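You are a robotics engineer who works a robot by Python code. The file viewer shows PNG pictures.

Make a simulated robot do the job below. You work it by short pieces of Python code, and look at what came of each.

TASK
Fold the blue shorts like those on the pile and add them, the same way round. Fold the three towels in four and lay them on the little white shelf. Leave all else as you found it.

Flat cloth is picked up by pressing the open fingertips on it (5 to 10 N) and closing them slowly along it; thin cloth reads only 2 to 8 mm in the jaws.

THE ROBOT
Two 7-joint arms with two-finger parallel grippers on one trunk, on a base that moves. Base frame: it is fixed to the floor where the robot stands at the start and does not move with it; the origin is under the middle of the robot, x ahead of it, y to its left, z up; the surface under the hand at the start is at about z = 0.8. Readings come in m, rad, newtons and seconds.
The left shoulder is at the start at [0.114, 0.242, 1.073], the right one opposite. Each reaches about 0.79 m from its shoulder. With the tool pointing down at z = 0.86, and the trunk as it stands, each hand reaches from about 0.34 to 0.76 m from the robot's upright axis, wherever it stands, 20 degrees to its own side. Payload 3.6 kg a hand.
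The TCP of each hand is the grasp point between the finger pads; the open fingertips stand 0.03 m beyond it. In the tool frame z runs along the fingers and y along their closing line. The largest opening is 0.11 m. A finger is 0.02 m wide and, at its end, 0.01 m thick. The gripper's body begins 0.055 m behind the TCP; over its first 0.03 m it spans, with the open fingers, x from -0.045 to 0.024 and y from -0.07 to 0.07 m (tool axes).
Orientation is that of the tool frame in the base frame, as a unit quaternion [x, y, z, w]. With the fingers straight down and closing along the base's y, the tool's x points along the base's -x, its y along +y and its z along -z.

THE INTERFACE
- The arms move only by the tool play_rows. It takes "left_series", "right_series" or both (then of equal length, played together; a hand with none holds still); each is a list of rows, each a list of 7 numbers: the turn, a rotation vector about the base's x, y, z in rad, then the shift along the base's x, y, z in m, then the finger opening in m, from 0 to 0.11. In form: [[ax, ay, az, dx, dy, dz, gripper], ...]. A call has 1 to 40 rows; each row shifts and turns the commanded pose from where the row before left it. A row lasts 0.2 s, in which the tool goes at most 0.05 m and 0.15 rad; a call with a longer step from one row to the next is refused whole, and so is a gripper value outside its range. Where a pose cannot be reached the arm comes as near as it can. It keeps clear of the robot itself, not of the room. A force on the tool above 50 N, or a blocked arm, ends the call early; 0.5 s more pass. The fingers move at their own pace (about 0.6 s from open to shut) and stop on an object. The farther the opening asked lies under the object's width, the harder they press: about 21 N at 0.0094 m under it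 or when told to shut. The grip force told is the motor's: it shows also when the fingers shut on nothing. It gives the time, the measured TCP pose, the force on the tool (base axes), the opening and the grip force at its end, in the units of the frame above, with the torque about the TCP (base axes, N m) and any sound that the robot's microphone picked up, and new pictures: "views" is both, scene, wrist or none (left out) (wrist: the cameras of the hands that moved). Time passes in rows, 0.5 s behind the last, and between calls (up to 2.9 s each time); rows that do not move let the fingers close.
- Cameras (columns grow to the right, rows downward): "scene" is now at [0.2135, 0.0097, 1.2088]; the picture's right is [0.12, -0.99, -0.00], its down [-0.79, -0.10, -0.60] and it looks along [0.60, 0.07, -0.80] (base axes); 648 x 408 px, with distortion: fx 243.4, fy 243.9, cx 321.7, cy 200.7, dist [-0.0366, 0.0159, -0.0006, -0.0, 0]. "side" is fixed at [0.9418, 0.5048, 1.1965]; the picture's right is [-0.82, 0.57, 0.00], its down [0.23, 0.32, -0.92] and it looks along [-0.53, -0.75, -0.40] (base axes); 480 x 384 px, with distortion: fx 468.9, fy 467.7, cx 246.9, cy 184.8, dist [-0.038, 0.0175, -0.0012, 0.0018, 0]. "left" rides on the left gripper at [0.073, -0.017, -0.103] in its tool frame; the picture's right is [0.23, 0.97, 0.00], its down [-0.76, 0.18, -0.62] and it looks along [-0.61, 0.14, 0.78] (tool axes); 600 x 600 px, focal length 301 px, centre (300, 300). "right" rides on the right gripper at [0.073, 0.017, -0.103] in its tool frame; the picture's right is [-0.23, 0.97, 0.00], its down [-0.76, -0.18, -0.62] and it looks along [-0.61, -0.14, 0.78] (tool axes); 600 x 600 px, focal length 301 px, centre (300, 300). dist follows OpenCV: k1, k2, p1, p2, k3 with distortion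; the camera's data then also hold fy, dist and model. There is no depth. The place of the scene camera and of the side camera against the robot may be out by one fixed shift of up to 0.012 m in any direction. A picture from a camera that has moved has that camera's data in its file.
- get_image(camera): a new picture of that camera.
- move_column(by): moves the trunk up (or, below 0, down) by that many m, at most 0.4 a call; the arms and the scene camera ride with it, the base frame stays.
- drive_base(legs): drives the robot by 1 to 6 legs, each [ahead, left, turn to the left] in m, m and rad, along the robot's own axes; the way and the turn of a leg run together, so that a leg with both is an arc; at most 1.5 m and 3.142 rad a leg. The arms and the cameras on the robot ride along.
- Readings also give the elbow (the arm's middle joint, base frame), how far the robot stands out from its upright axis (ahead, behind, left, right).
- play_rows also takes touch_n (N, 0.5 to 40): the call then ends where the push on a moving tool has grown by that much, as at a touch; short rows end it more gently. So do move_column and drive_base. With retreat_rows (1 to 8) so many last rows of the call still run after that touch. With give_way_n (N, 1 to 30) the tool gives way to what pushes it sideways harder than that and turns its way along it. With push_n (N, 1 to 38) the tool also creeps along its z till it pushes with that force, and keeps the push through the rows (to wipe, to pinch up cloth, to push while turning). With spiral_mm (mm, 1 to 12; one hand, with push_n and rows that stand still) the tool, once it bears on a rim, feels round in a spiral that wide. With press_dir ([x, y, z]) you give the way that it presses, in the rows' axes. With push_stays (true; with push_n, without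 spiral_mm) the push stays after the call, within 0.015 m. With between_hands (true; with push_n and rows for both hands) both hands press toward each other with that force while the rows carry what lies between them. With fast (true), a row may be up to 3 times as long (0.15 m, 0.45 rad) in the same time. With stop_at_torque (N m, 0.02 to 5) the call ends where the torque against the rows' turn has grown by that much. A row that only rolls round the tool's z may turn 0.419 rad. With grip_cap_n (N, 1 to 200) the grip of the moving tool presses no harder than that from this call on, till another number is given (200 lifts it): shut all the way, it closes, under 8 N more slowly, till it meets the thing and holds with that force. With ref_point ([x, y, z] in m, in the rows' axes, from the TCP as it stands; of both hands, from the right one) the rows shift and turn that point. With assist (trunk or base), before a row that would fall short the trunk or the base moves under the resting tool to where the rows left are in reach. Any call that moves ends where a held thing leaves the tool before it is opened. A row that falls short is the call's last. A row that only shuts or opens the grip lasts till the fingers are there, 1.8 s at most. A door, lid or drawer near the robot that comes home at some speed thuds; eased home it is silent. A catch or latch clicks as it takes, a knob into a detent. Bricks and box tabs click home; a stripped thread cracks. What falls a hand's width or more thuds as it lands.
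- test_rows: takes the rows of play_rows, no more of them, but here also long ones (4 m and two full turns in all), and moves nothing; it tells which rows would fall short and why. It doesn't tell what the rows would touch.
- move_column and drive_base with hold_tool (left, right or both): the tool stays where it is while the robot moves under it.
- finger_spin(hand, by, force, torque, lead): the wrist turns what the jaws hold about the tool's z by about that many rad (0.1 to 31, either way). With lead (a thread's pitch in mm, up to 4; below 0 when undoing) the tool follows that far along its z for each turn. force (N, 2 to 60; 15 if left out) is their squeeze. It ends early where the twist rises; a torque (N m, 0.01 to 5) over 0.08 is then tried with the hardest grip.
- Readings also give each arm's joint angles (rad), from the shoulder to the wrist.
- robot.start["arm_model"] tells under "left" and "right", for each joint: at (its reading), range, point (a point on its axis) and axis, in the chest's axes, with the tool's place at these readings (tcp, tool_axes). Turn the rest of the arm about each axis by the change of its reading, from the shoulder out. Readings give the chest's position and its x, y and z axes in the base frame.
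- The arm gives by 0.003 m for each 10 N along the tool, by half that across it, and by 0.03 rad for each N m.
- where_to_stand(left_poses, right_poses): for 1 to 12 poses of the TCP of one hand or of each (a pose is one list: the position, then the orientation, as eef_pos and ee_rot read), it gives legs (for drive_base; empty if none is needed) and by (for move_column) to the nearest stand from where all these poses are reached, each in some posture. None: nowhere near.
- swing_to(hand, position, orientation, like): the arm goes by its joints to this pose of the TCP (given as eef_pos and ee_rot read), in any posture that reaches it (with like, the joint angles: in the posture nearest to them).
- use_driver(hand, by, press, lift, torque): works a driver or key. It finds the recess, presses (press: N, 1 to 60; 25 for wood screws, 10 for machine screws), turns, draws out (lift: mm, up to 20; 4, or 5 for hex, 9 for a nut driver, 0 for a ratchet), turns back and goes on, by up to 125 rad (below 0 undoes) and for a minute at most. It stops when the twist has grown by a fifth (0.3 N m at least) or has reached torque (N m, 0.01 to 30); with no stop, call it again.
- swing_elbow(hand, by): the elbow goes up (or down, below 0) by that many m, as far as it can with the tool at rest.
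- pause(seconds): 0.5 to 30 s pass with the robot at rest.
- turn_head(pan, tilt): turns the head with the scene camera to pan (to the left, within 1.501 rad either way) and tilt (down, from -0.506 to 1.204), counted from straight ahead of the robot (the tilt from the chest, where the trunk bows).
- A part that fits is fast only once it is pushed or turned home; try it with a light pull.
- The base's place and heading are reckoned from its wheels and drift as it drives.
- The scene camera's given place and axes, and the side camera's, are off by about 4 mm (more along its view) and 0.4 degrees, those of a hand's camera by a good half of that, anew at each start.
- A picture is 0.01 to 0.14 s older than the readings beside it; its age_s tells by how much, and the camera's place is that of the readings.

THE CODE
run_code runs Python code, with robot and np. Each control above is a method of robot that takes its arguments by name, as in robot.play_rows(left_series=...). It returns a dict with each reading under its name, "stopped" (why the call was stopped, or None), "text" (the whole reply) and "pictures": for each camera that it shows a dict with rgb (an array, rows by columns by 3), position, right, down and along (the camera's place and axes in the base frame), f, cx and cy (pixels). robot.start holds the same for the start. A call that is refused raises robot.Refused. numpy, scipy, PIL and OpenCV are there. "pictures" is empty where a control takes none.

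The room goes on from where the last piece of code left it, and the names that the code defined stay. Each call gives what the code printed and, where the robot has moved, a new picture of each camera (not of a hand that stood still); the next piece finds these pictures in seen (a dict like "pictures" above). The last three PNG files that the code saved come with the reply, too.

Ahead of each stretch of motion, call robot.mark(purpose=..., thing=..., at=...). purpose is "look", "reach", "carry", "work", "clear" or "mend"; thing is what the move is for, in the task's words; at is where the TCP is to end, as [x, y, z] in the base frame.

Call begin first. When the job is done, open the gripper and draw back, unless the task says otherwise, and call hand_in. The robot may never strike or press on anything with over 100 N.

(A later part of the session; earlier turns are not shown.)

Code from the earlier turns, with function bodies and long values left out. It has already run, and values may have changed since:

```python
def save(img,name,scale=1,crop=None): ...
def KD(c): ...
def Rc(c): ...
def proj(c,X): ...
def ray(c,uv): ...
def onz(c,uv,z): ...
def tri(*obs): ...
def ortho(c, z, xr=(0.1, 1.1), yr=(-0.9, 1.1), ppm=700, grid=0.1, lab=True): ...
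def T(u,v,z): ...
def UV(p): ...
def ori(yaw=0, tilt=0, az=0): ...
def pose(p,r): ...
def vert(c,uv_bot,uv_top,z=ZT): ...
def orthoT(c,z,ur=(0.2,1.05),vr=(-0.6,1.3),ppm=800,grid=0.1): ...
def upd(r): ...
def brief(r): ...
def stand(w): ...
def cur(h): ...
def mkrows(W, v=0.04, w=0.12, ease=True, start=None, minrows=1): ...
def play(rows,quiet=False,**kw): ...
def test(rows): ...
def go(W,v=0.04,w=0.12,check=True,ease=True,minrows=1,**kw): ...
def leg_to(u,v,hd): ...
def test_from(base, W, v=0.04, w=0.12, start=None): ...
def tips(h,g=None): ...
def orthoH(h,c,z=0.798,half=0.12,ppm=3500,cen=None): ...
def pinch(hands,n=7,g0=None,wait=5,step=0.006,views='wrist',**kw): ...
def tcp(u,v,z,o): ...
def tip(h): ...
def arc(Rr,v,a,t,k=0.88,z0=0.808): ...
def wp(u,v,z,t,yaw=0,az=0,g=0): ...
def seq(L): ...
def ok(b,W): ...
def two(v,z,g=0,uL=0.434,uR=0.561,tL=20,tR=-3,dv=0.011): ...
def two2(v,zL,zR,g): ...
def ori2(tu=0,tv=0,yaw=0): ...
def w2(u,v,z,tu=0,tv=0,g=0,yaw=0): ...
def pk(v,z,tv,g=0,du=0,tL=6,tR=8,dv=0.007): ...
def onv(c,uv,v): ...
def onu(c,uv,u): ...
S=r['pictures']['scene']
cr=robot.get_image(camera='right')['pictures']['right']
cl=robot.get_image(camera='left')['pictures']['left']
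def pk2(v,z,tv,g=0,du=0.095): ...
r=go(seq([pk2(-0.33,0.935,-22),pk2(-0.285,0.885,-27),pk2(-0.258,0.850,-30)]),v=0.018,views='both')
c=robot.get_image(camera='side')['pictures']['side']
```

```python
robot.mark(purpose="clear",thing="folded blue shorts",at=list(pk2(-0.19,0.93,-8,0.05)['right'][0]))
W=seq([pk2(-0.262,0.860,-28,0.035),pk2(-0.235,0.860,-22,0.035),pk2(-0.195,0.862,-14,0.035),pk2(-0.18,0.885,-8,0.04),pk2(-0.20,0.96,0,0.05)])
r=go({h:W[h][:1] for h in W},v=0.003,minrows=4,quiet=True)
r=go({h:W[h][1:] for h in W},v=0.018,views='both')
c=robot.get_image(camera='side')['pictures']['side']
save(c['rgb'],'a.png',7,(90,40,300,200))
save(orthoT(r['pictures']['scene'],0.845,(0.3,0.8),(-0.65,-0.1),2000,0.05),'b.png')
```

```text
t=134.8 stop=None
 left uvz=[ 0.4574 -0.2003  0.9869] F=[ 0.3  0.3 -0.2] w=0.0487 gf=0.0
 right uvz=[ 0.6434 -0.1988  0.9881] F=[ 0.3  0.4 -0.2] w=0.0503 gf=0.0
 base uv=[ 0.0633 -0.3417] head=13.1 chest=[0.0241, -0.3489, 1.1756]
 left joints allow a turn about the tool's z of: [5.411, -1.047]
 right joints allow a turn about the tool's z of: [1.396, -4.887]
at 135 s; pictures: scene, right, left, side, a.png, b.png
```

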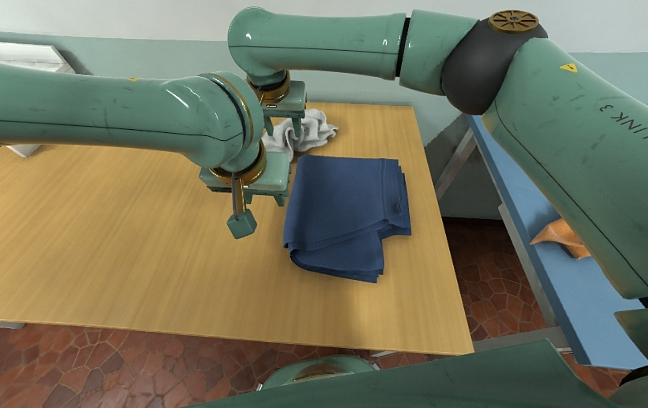

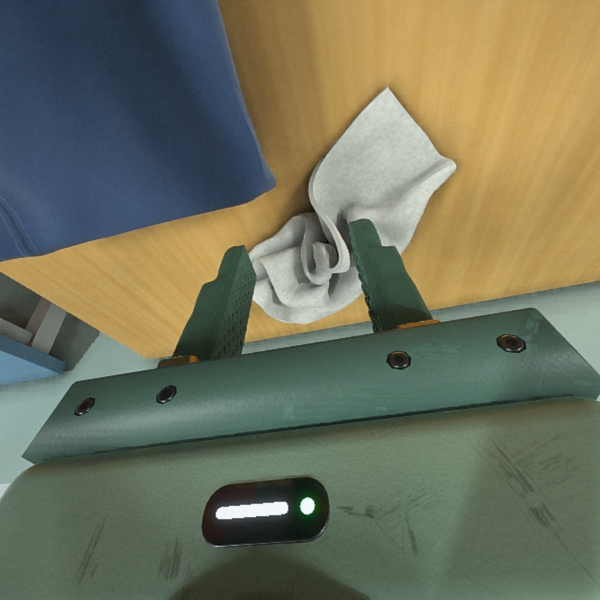

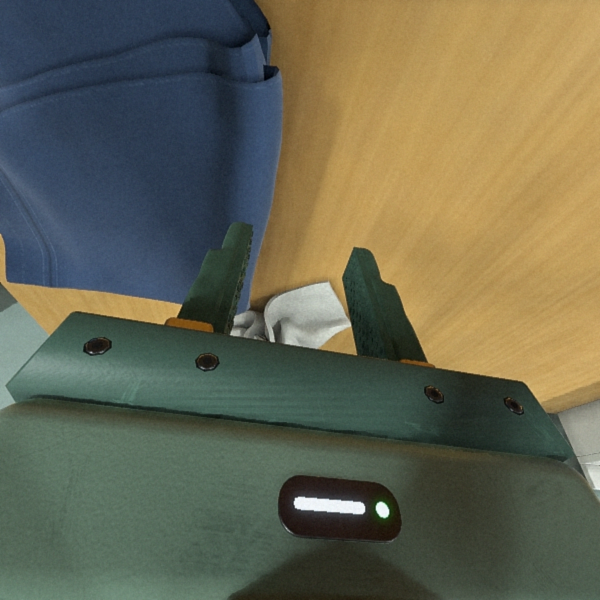

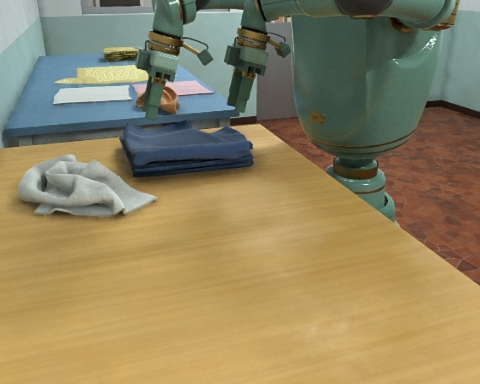

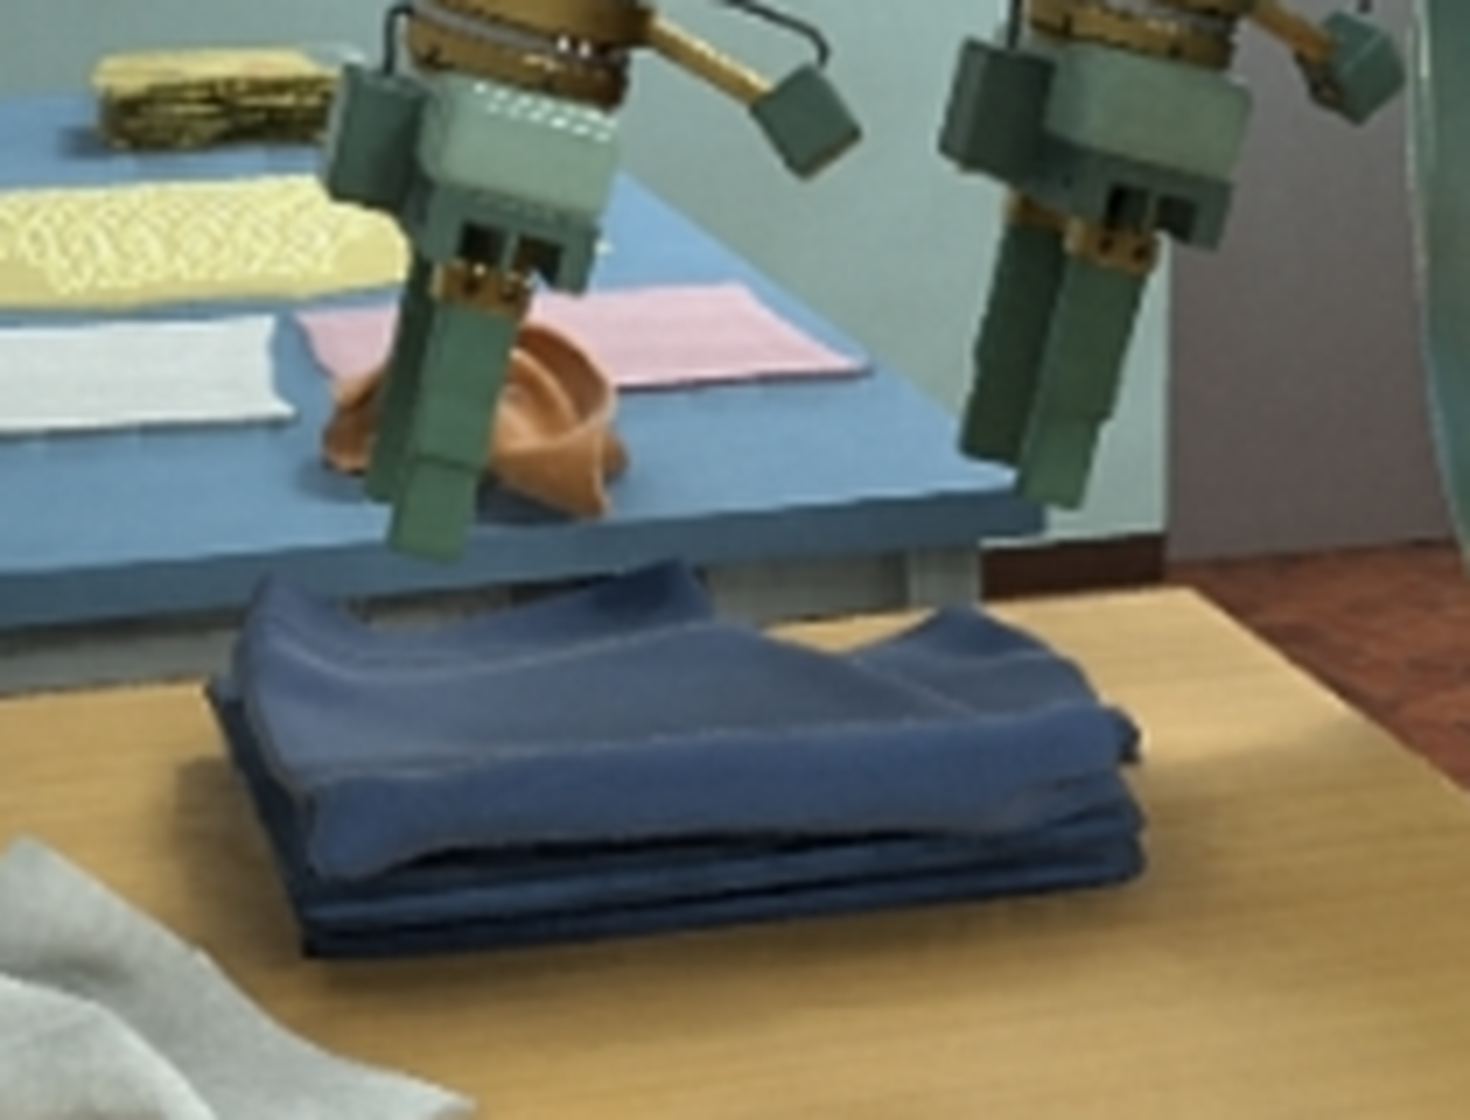

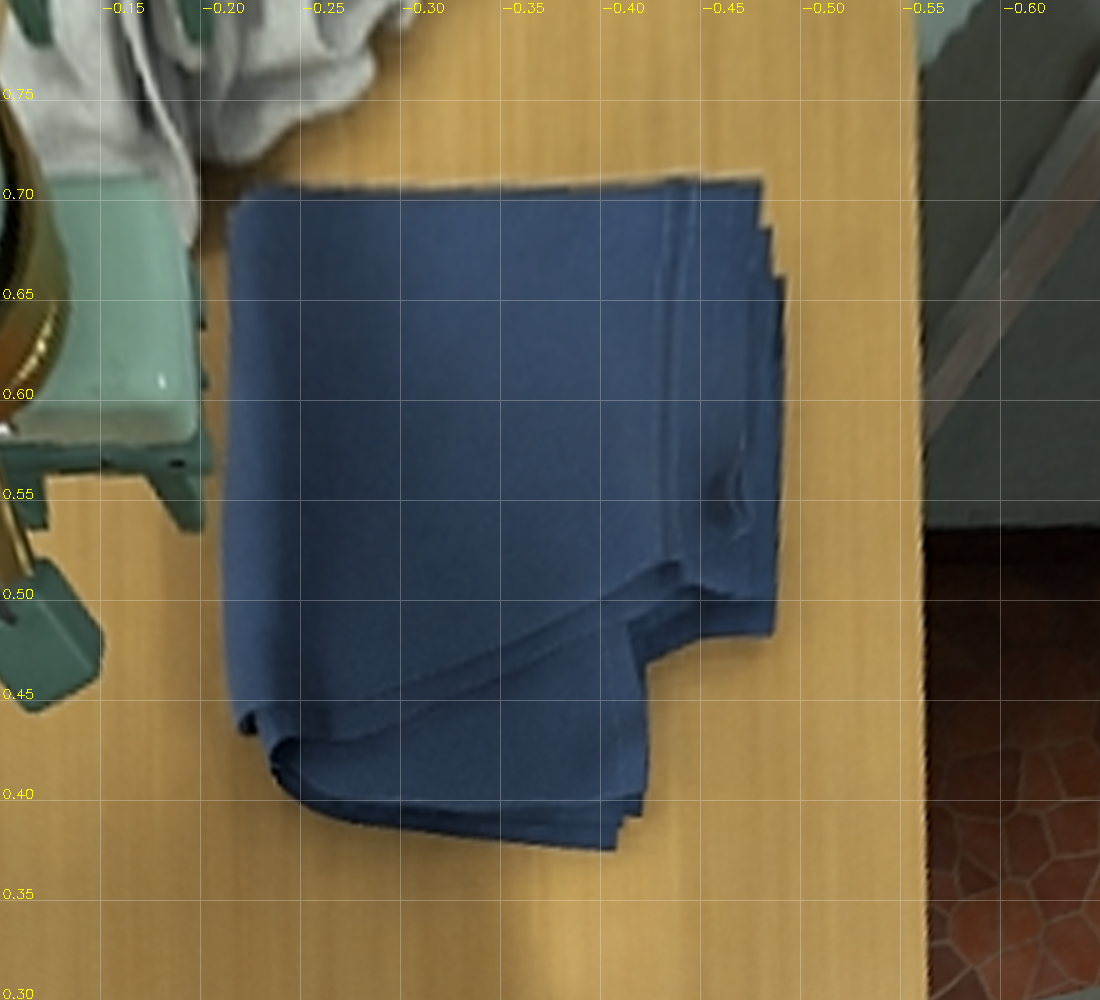

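```python
S=seen['scene'];c=seen['side']
for a,b in [((398,159.5),(90+272/7,40+568/7)),((388,222),(90+680/7,40+562/7)),((381,273),(90+965/7,40+606/7))]:
    X,e=tri((S,a),(c,b)); print(UV(X),np.round(e,4))
save(seen['right']['rgb'],'a.png',4,(220,70,480,340))
save(cr['rgb'],'b.png',4,(350,0,600,270))
save(c['rgb'],'c.png',9,(5,140,170,230))
```

```text
[ 0.6758 -0.4711  0.8717] [0.0033 0.0033]
[ 0.516  -0.4423  0.8577] [0.0118 0.0118]
[ 0.4083 -0.4251  0.837 ] [0.0115 0.0115]
at 135 s; pictures: a.png, b.png, c.png
```

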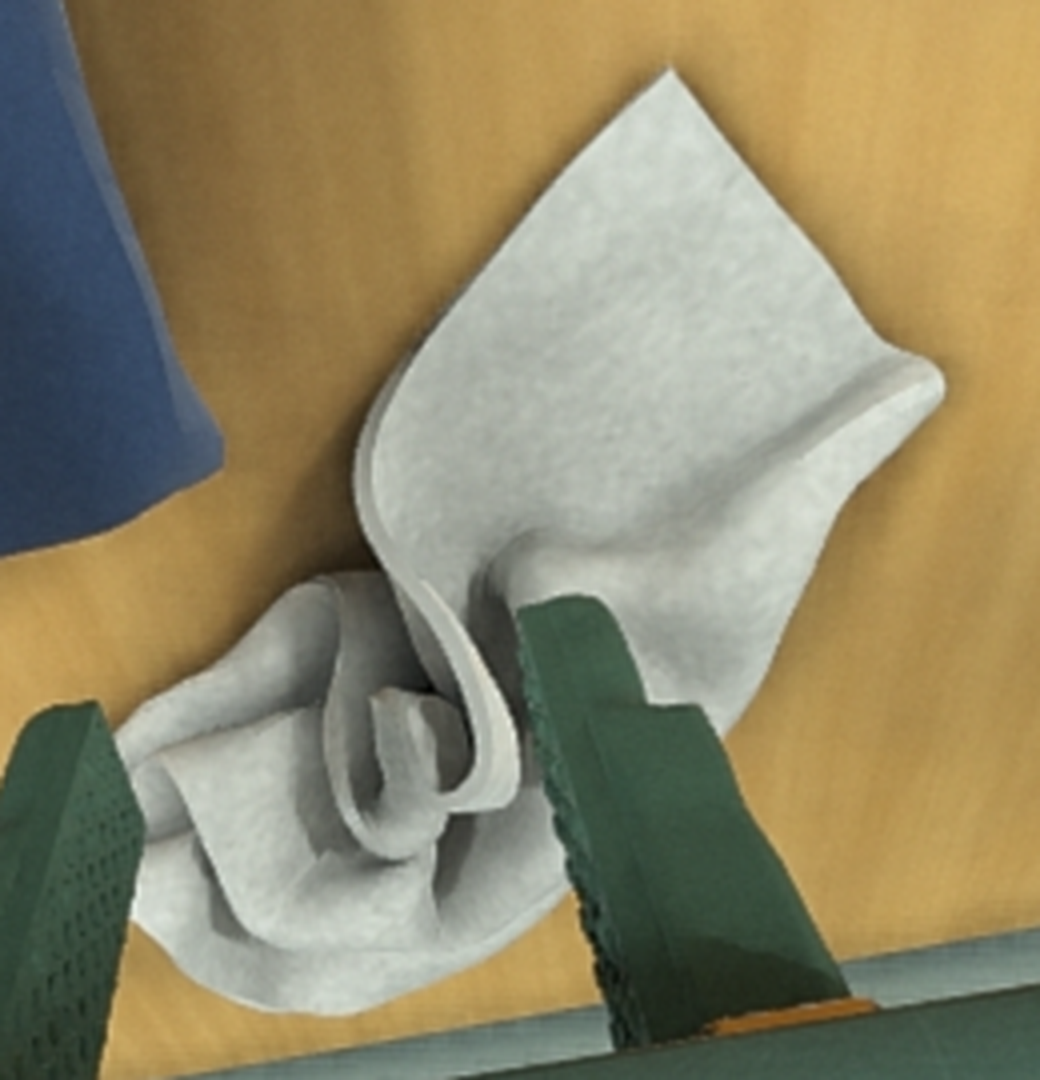

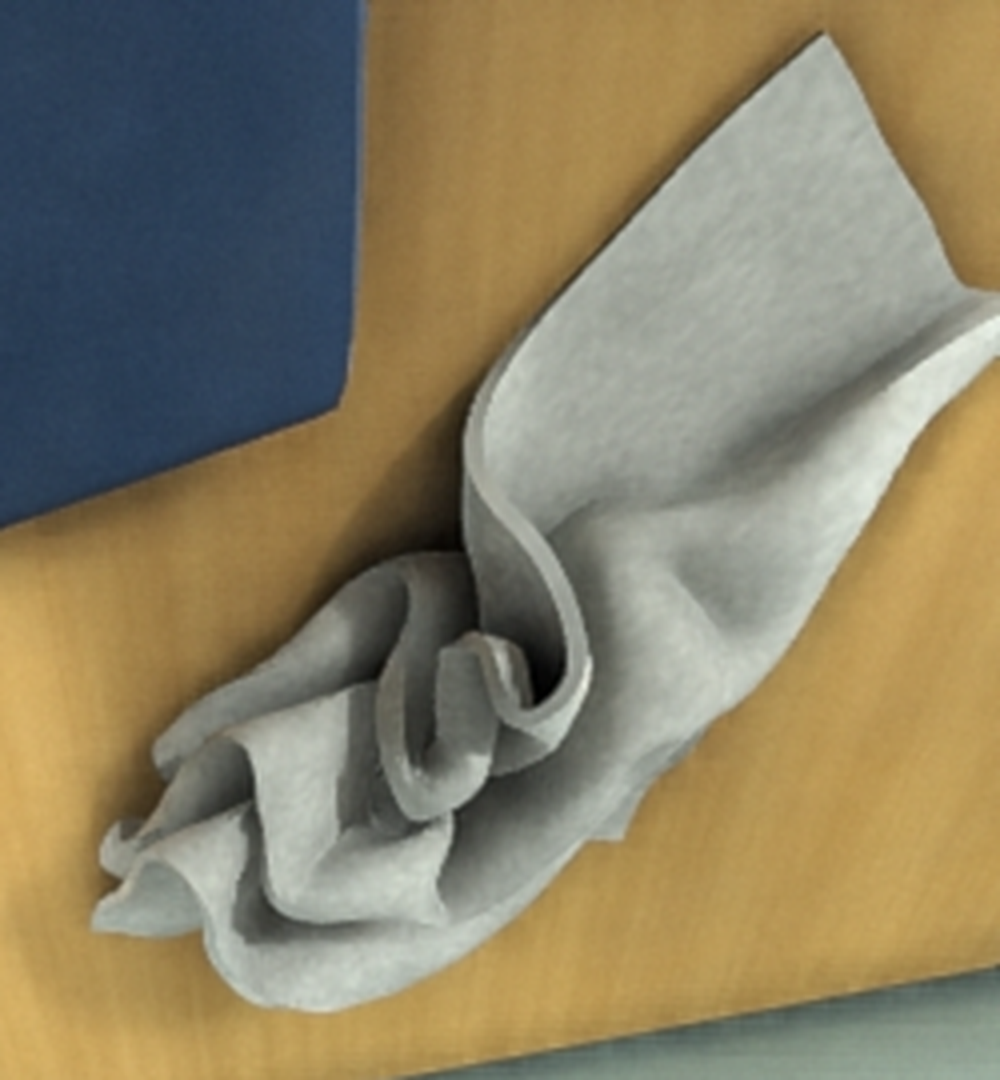

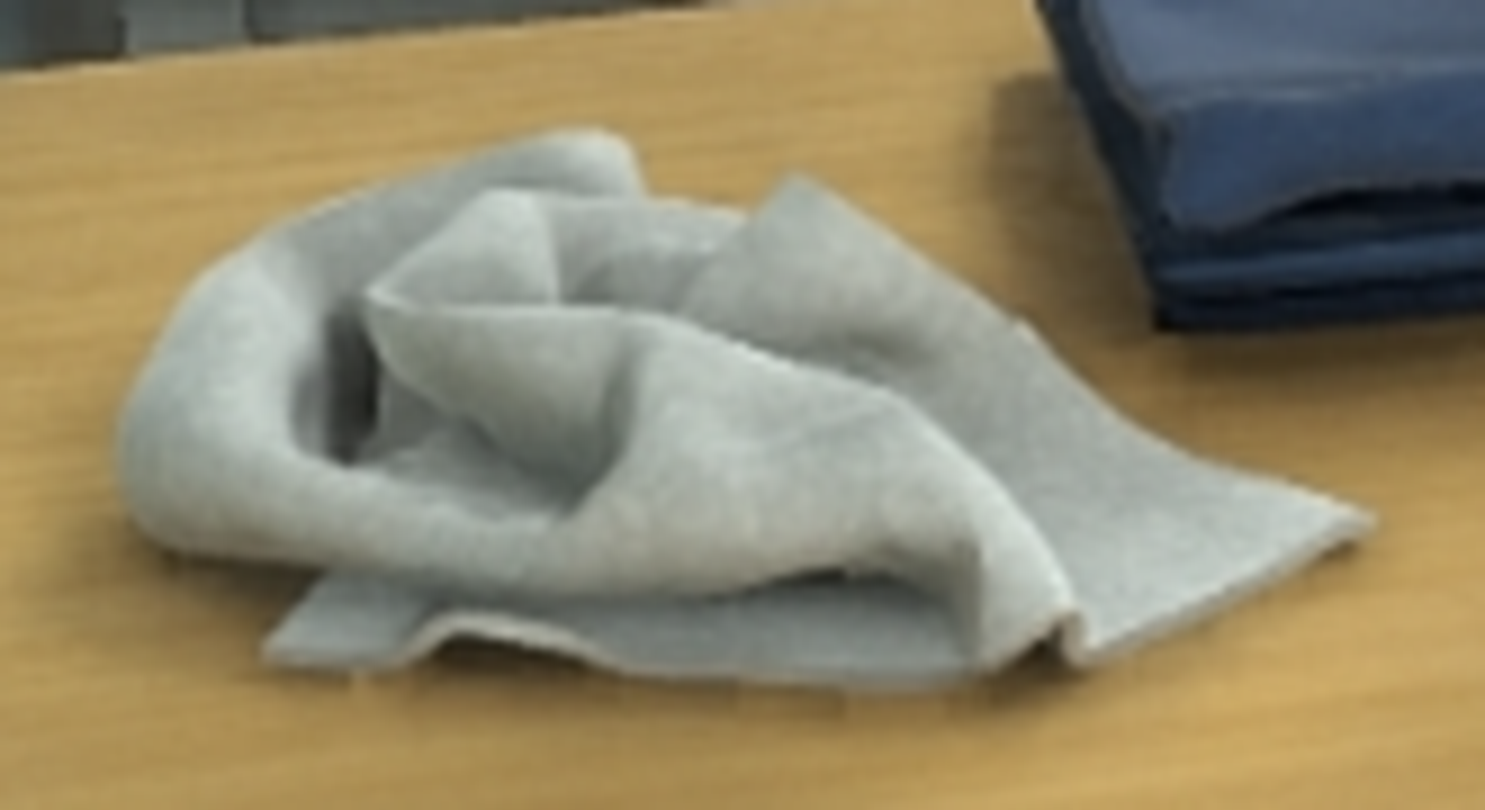

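```python
cr2=seen['right']
A_,e=tri((cr,(350+824/4,32/4)),(cr2,(220+672/4,70+68/4)),(c,(5+1378/9,140+520/9)));print('A',UV(A_),np.round(e,4))
B_,e=tri((cr,(350+624/4,840/4)),(c,(5+262/9,140+655/9)));print('B',UV(B_),np.round(e,4))
for z in (0.80,0.805): print(UV(onz(cr,(350+824/4,32/4),z)),UV(onz(cr,(350+624/4,840/4),z)),UV(onz(c,(5+262/9,140+655/9),z)),UV(onz(c,(5+1378/9,140+520/9),z)))
save(orthoT(cr,0.805,(0.6,1.02),(-0.38,0.02),2200,0.05),'a.png')
save(orthoT(c,0.803,(0.6,1.02),(-0.38,0.02),2200,0.05),'b.png')
```

```text
A [ 0.6572 -0.1187  0.8013] [0.0016 0.0008 0.0013]
B [ 0.8918 -0.1186  0.8061] [0.0014 0.0014]
[ 0.6564 -0.1171  0.8   ] [ 0.8995 -0.1154  0.8   ] [ 0.8924 -0.1299  0.8   ] [ 0.6581 -0.122   0.8   ]
[ 0.6547 -0.1196  0.805 ] [ 0.8947 -0.1179  0.805 ] [ 0.8908 -0.1189  0.805 ] [ 0.6595 -0.1111  0.805 ]
at 135 s; pictures: a.png, b.png
```

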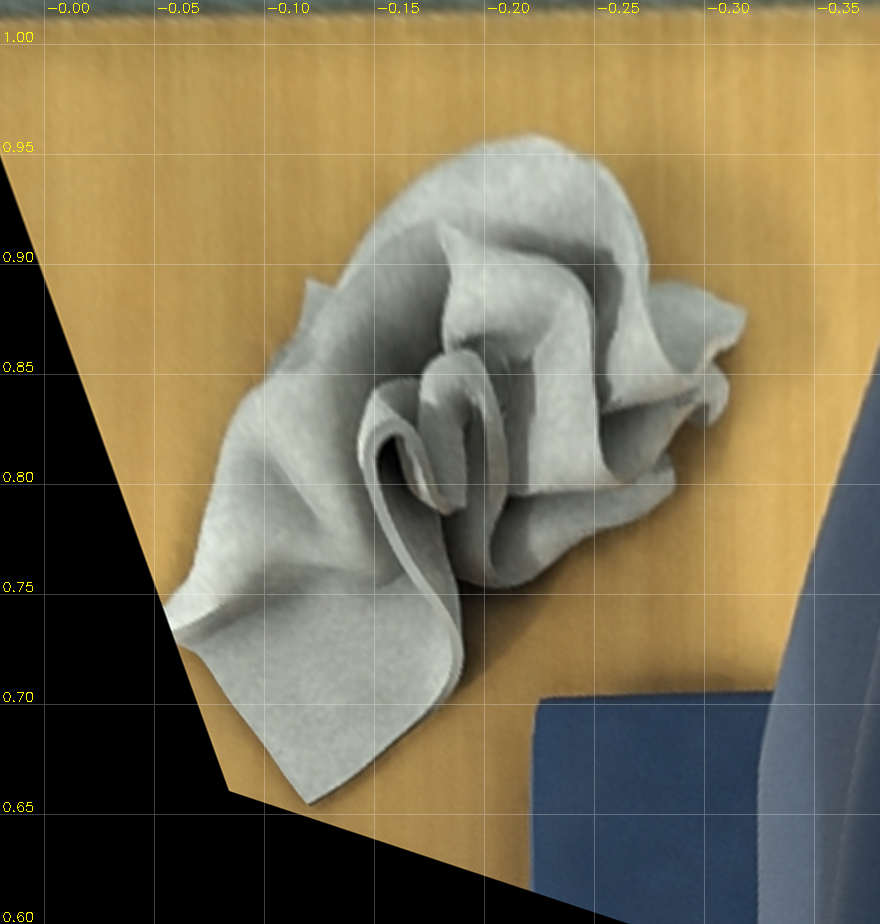

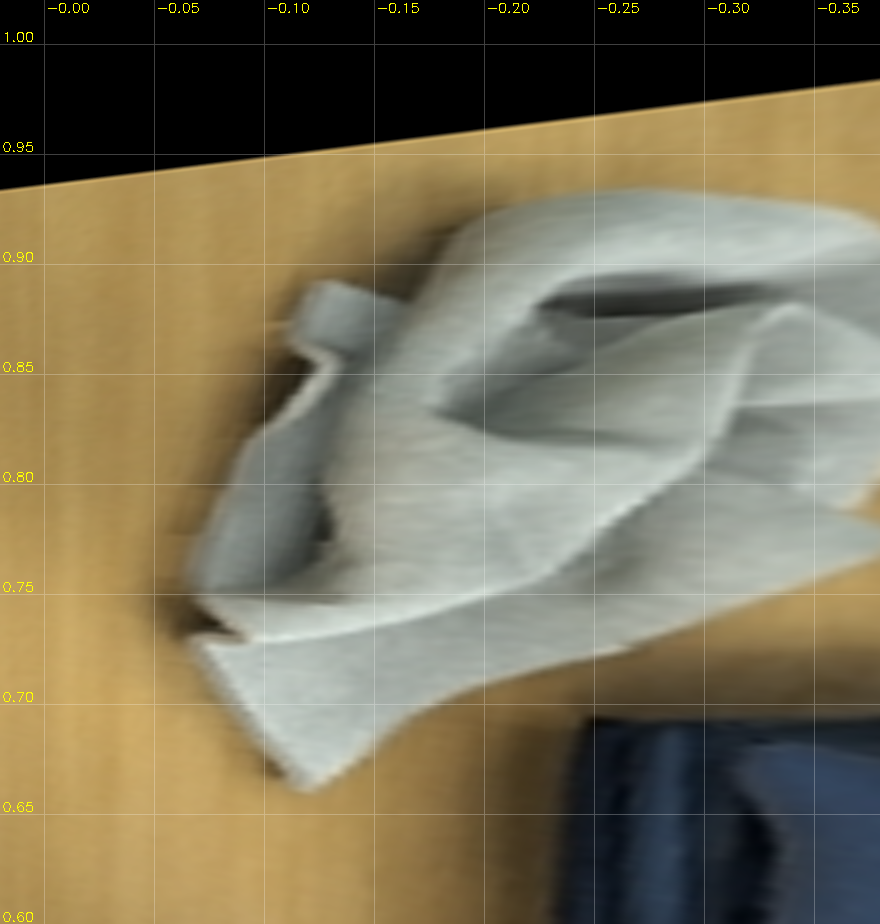

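```python
robot.mark(purpose="reach",thing="grey towel",at=list(w2(0.694,-0.121,0.81,20)[0]))
r=go({'left':[w2(0.55,-0.15,0.94,18,g=0.04),w2(0.675,-0.122,0.87,20,g=0.036),w2(0.692,-0.121,0.835,20,g=0.036)],
      'right':[w2(0.63,-0.34,1.0,15,g=0.06),w2(0.56,-0.46,1.04,12,g=0.07),w2(0.54,-0.48,1.05,12,g=0.07)]},v=0.04,views='both')
save(orthoH('left',r['pictures']['left'],0.804),'a.png')
```

```text
t=137.2 stop=None
 left uvz=[ 0.6826 -0.1218  0.8611] F=[ 0.   0.5 -0.2] w=0.0357 gf=0.0
 right uvz=[ 0.5346 -0.4804  1.0765] F=[ 0.6  0.5 -0.3] w=0.0694 gf=0.1
 base uv=[ 0.0633 -0.3417] head=13.1 chest=[0.0243, -0.3494, 1.1753]
 left joints allow a turn about the tool's z of: [4.014, -1.92]
 right joints allow a turn about the tool's z of: [1.047, -5.585]
at 137 s; pictures: scene, right, left, side, a.png
```

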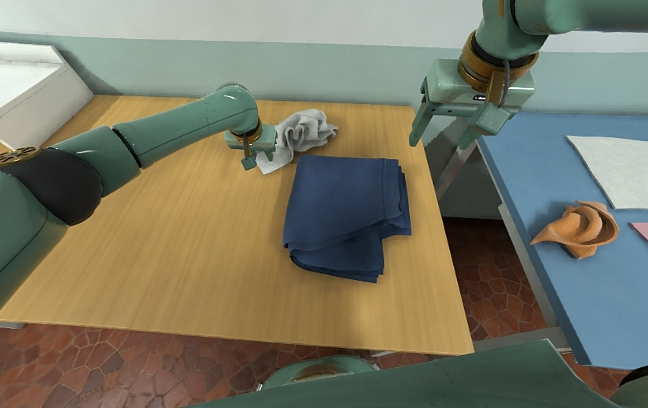

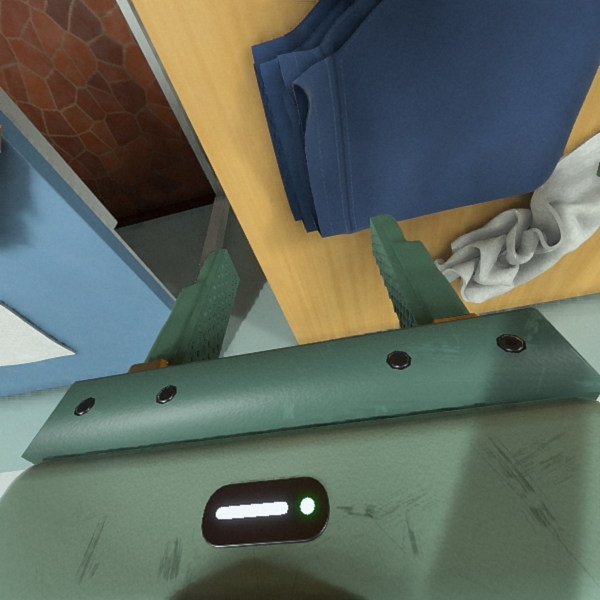

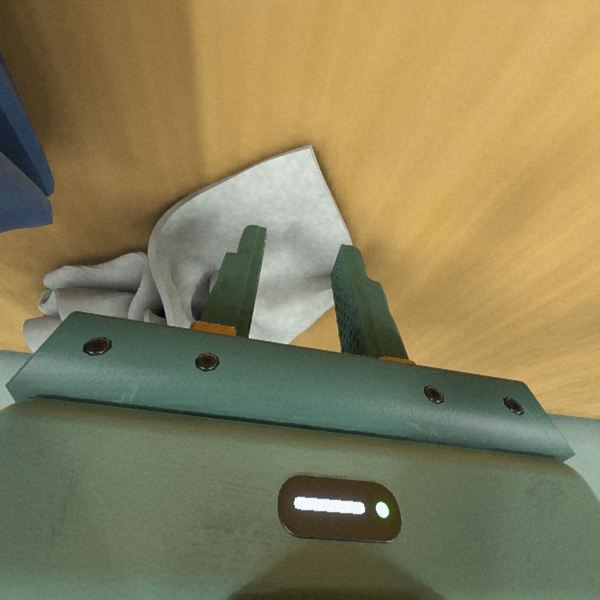

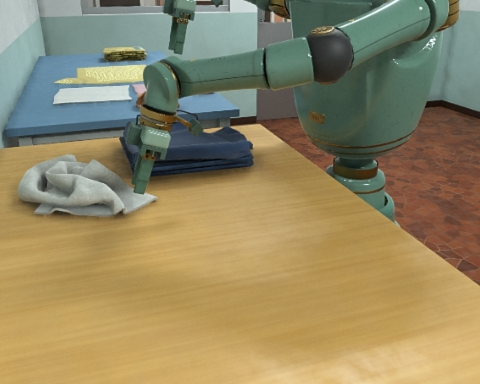

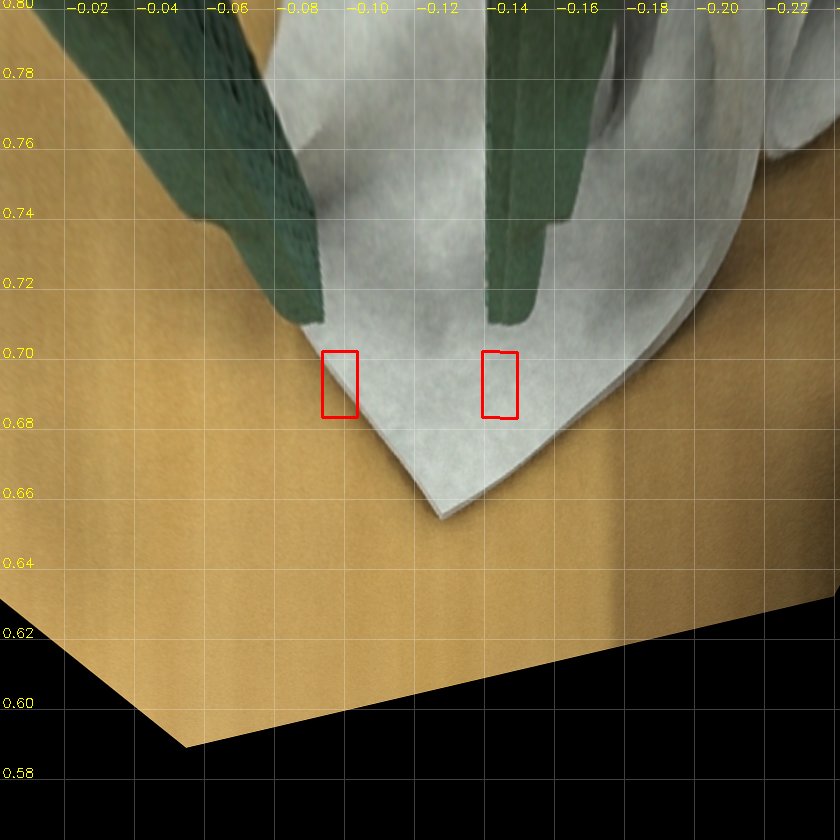

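```python
r=go({'left':[w2(0.693,-0.133,0.814,20,g=0.036)]},v=0.012,quiet=True)
r=pinch(['left'],n=7,wait=3,views='wrist')
print(tip('left'))
```

```text
t=140.8 stop=None
 left uvz=[ 0.683  -0.1335  0.8356] F=[-1.1  0.1  7.1] w=0.0036 gf=21.0
 right uvz=[ 0.534  -0.4809  1.0767] F=[0.4 0.4 0.1] w=0.0694 gf=0.0
 base uv=[ 0.0633 -0.3417] head=13.1 chest=[0.0231, -0.3494, 1.1755]
 left_mean force: [-0.17, 0.27, 5.7]
 right_mean force: [0.6, 0.44, 0.06]
 left joints allow a turn about the tool's z of: [4.014, -1.92]
[ 0.6927 -0.1337  0.8094]
at 141 s; pictures: scene, left, side
```

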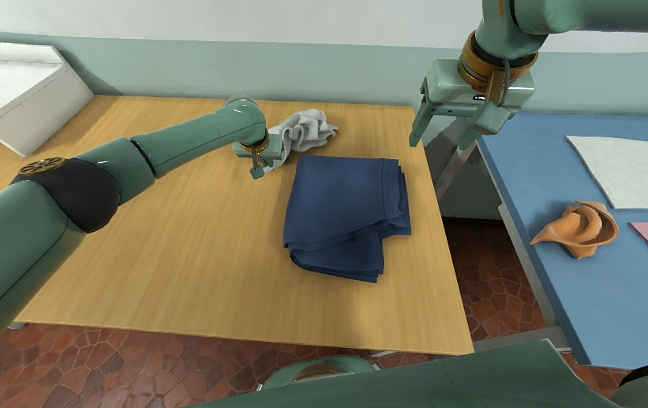

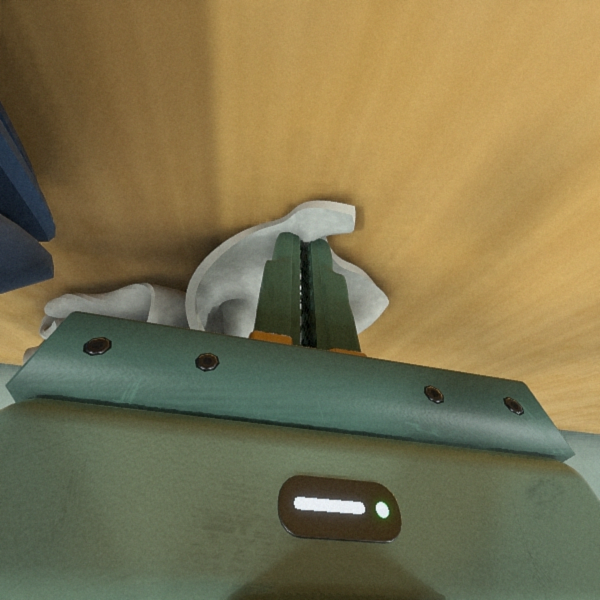

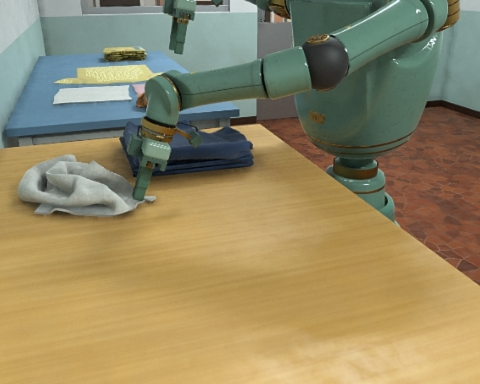

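```python
robot.mark(purpose="work",thing="grey towel",at=list(w2(0.60,0.10,1.15,45)[0]))
r=go({'left':[w2(0.69,-0.11,0.87,22),w2(0.67,-0.03,1.0,32),w2(0.60,0.10,1.13,45)]},v=0.035,views='both')
c=robot.get_image(camera='side')['pictures']['side']
save(c['rgb'],'a.png',3.5,(0,0,400,320))
save(r['pictures']['scene']['rgb'],'b.png',4,(0,0,360,260))
```

```text
t=143.9 stop=None
 left uvz=[0.5806 0.1007 1.1466] F=[ 0.1  0.3 -0.7] w=0.0035 gf=21.2
 right uvz=[ 0.5346 -0.4804  1.0764] F=[ 0.3  0.4 -0.4] w=0.0694 gf=0.1
 base uv=[ 0.0633 -0.3417] head=13.1 chest=[0.0239, -0.3492, 1.1759]
 left joints allow a turn about the tool's z of: [3.84, -2.094]
at 145 s; pictures: scene, left, side, a.png, b.png
```

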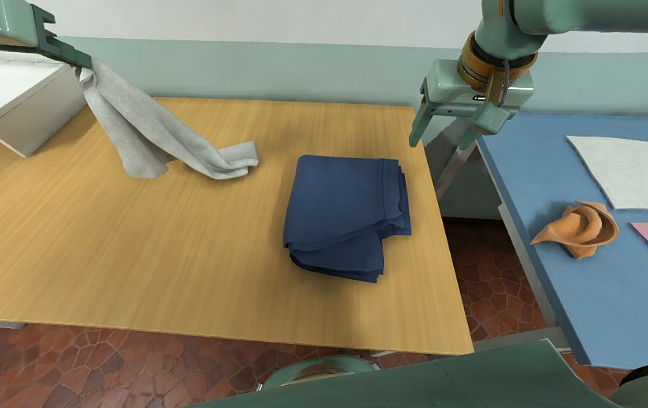

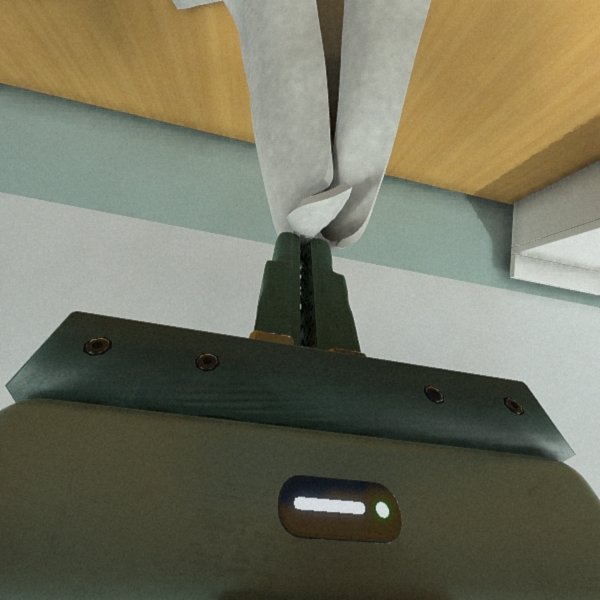

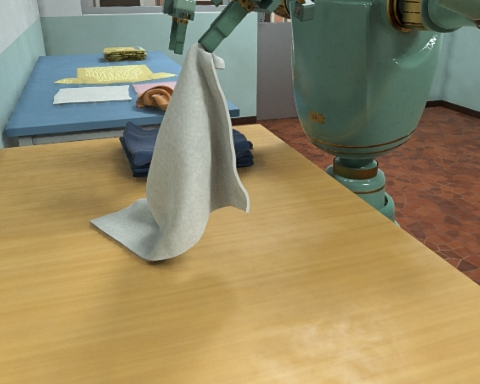

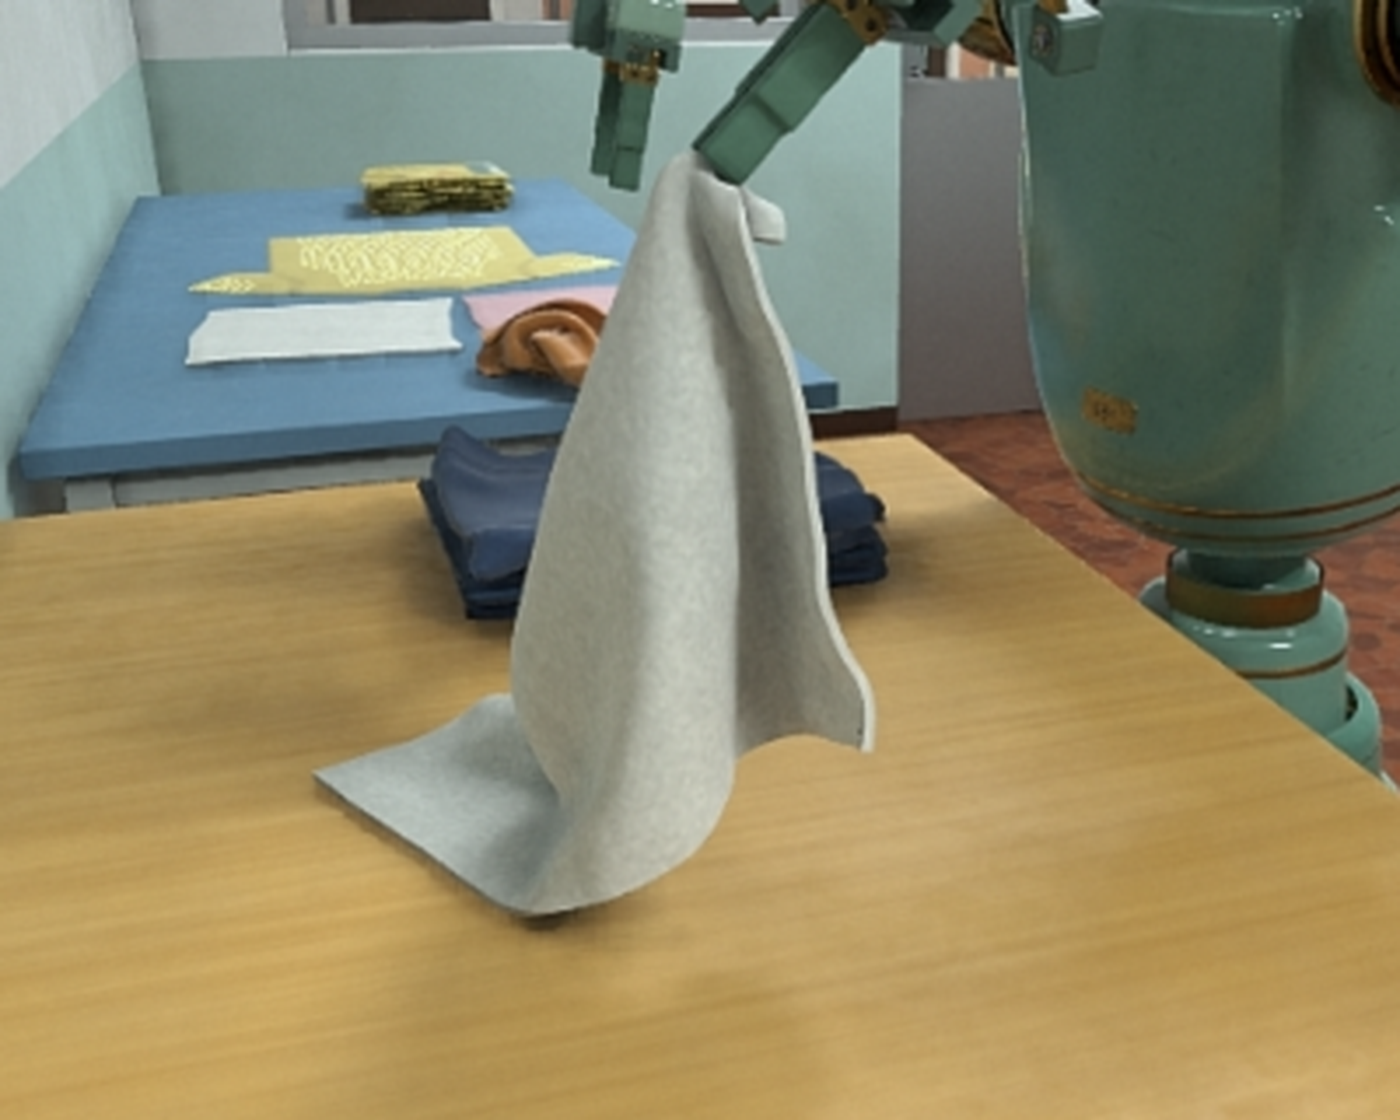

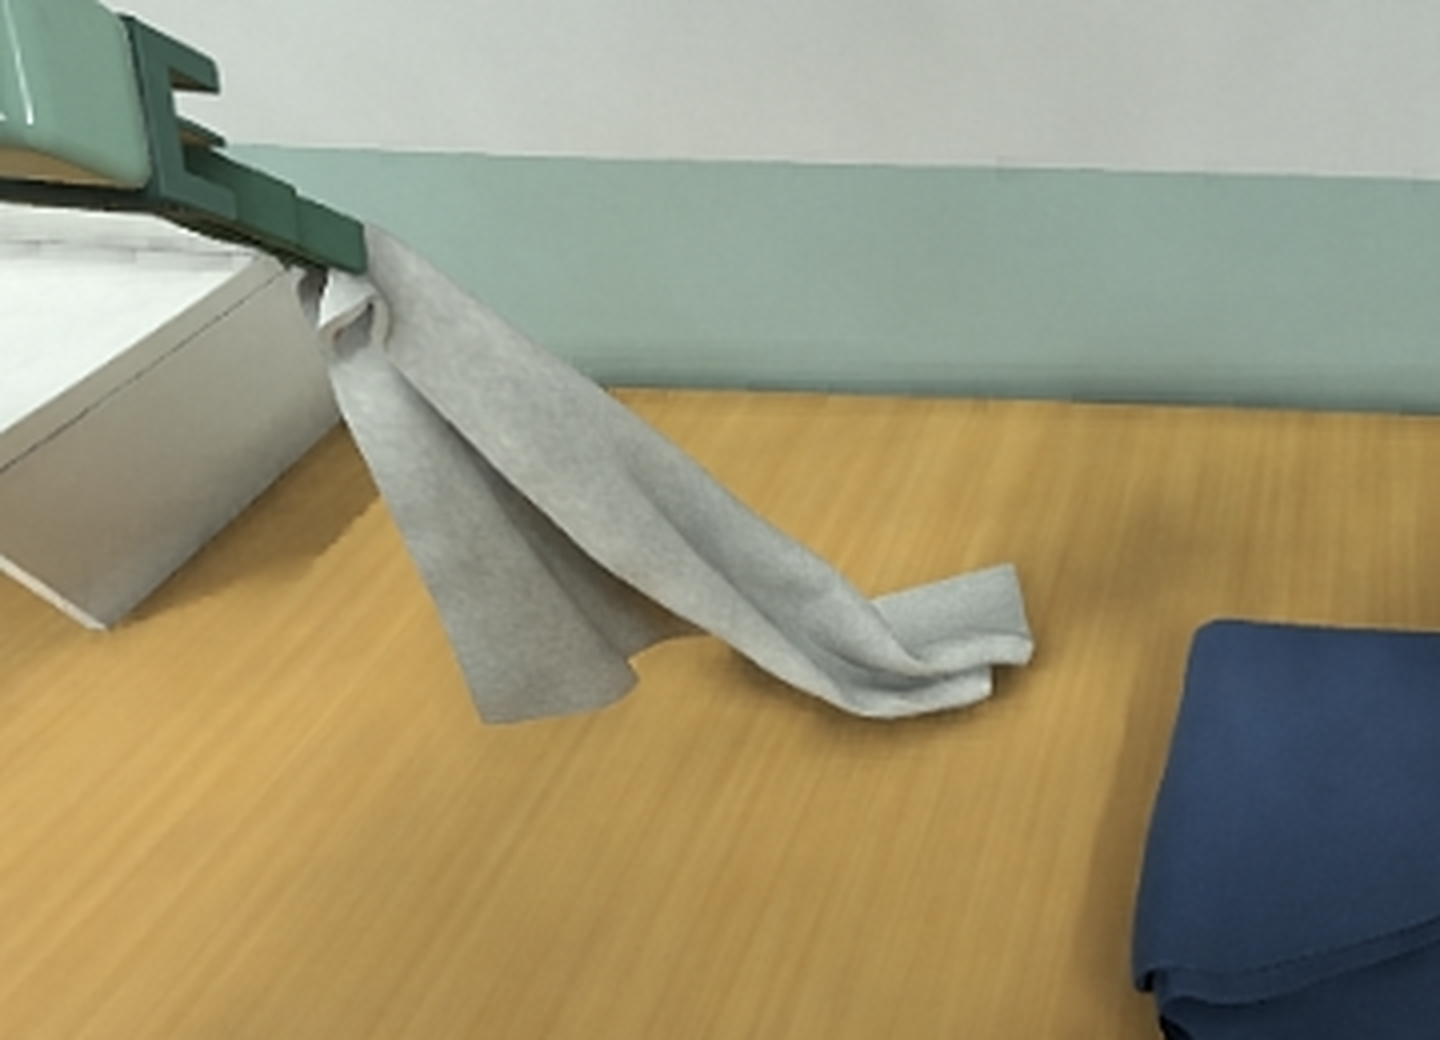

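```python
S=r['pictures']['scene']
for a,b in [((485/4,722/4),(868/3.5,750/3.5)),((1013/4,564/4),(314/3.5,774/3.5))]:
    X,e=tri((S,a),(c,b)); print(UV(X),np.round(e,4))
robot.mark(purpose="reach",thing="grey towel",at=list(T(0.53,0.12,0.9)))
r=brief(robot.drive_base(legs=[leg_to(0.0,0.10,0)],hold_tool='left'))
S=r['pictures']['scene']; c=robot.get_image(camera='side')['pictures']['side']
save(c['rgb'],'a.png',3.5,(0,0,400,320))
save(S['rgb'],'b.png',4,(180,0,500,260))
```

```text
[0.5579 0.1735 0.8856] [0.0104 0.0104]
[ 0.7939 -0.0566  0.8035] [0.0019 0.0019]
t=155.3 stop=None
 left uvz=[0.5799 0.1054 1.1465] F=[ 0.1  0.7 -0.4] w=0.0035 gf=20.9
 right uvz=[ 0.4285 -0.1385  1.0764] F=[0.5 0.1 0.4] w=0.0694 gf=0.1
 base uv=[-0.0029  0.0993] head=0.6 chest=[0.0815, 0.0809, 1.1757]
at 156 s; pictures: scene, right, left, side, a.png, b.png
```

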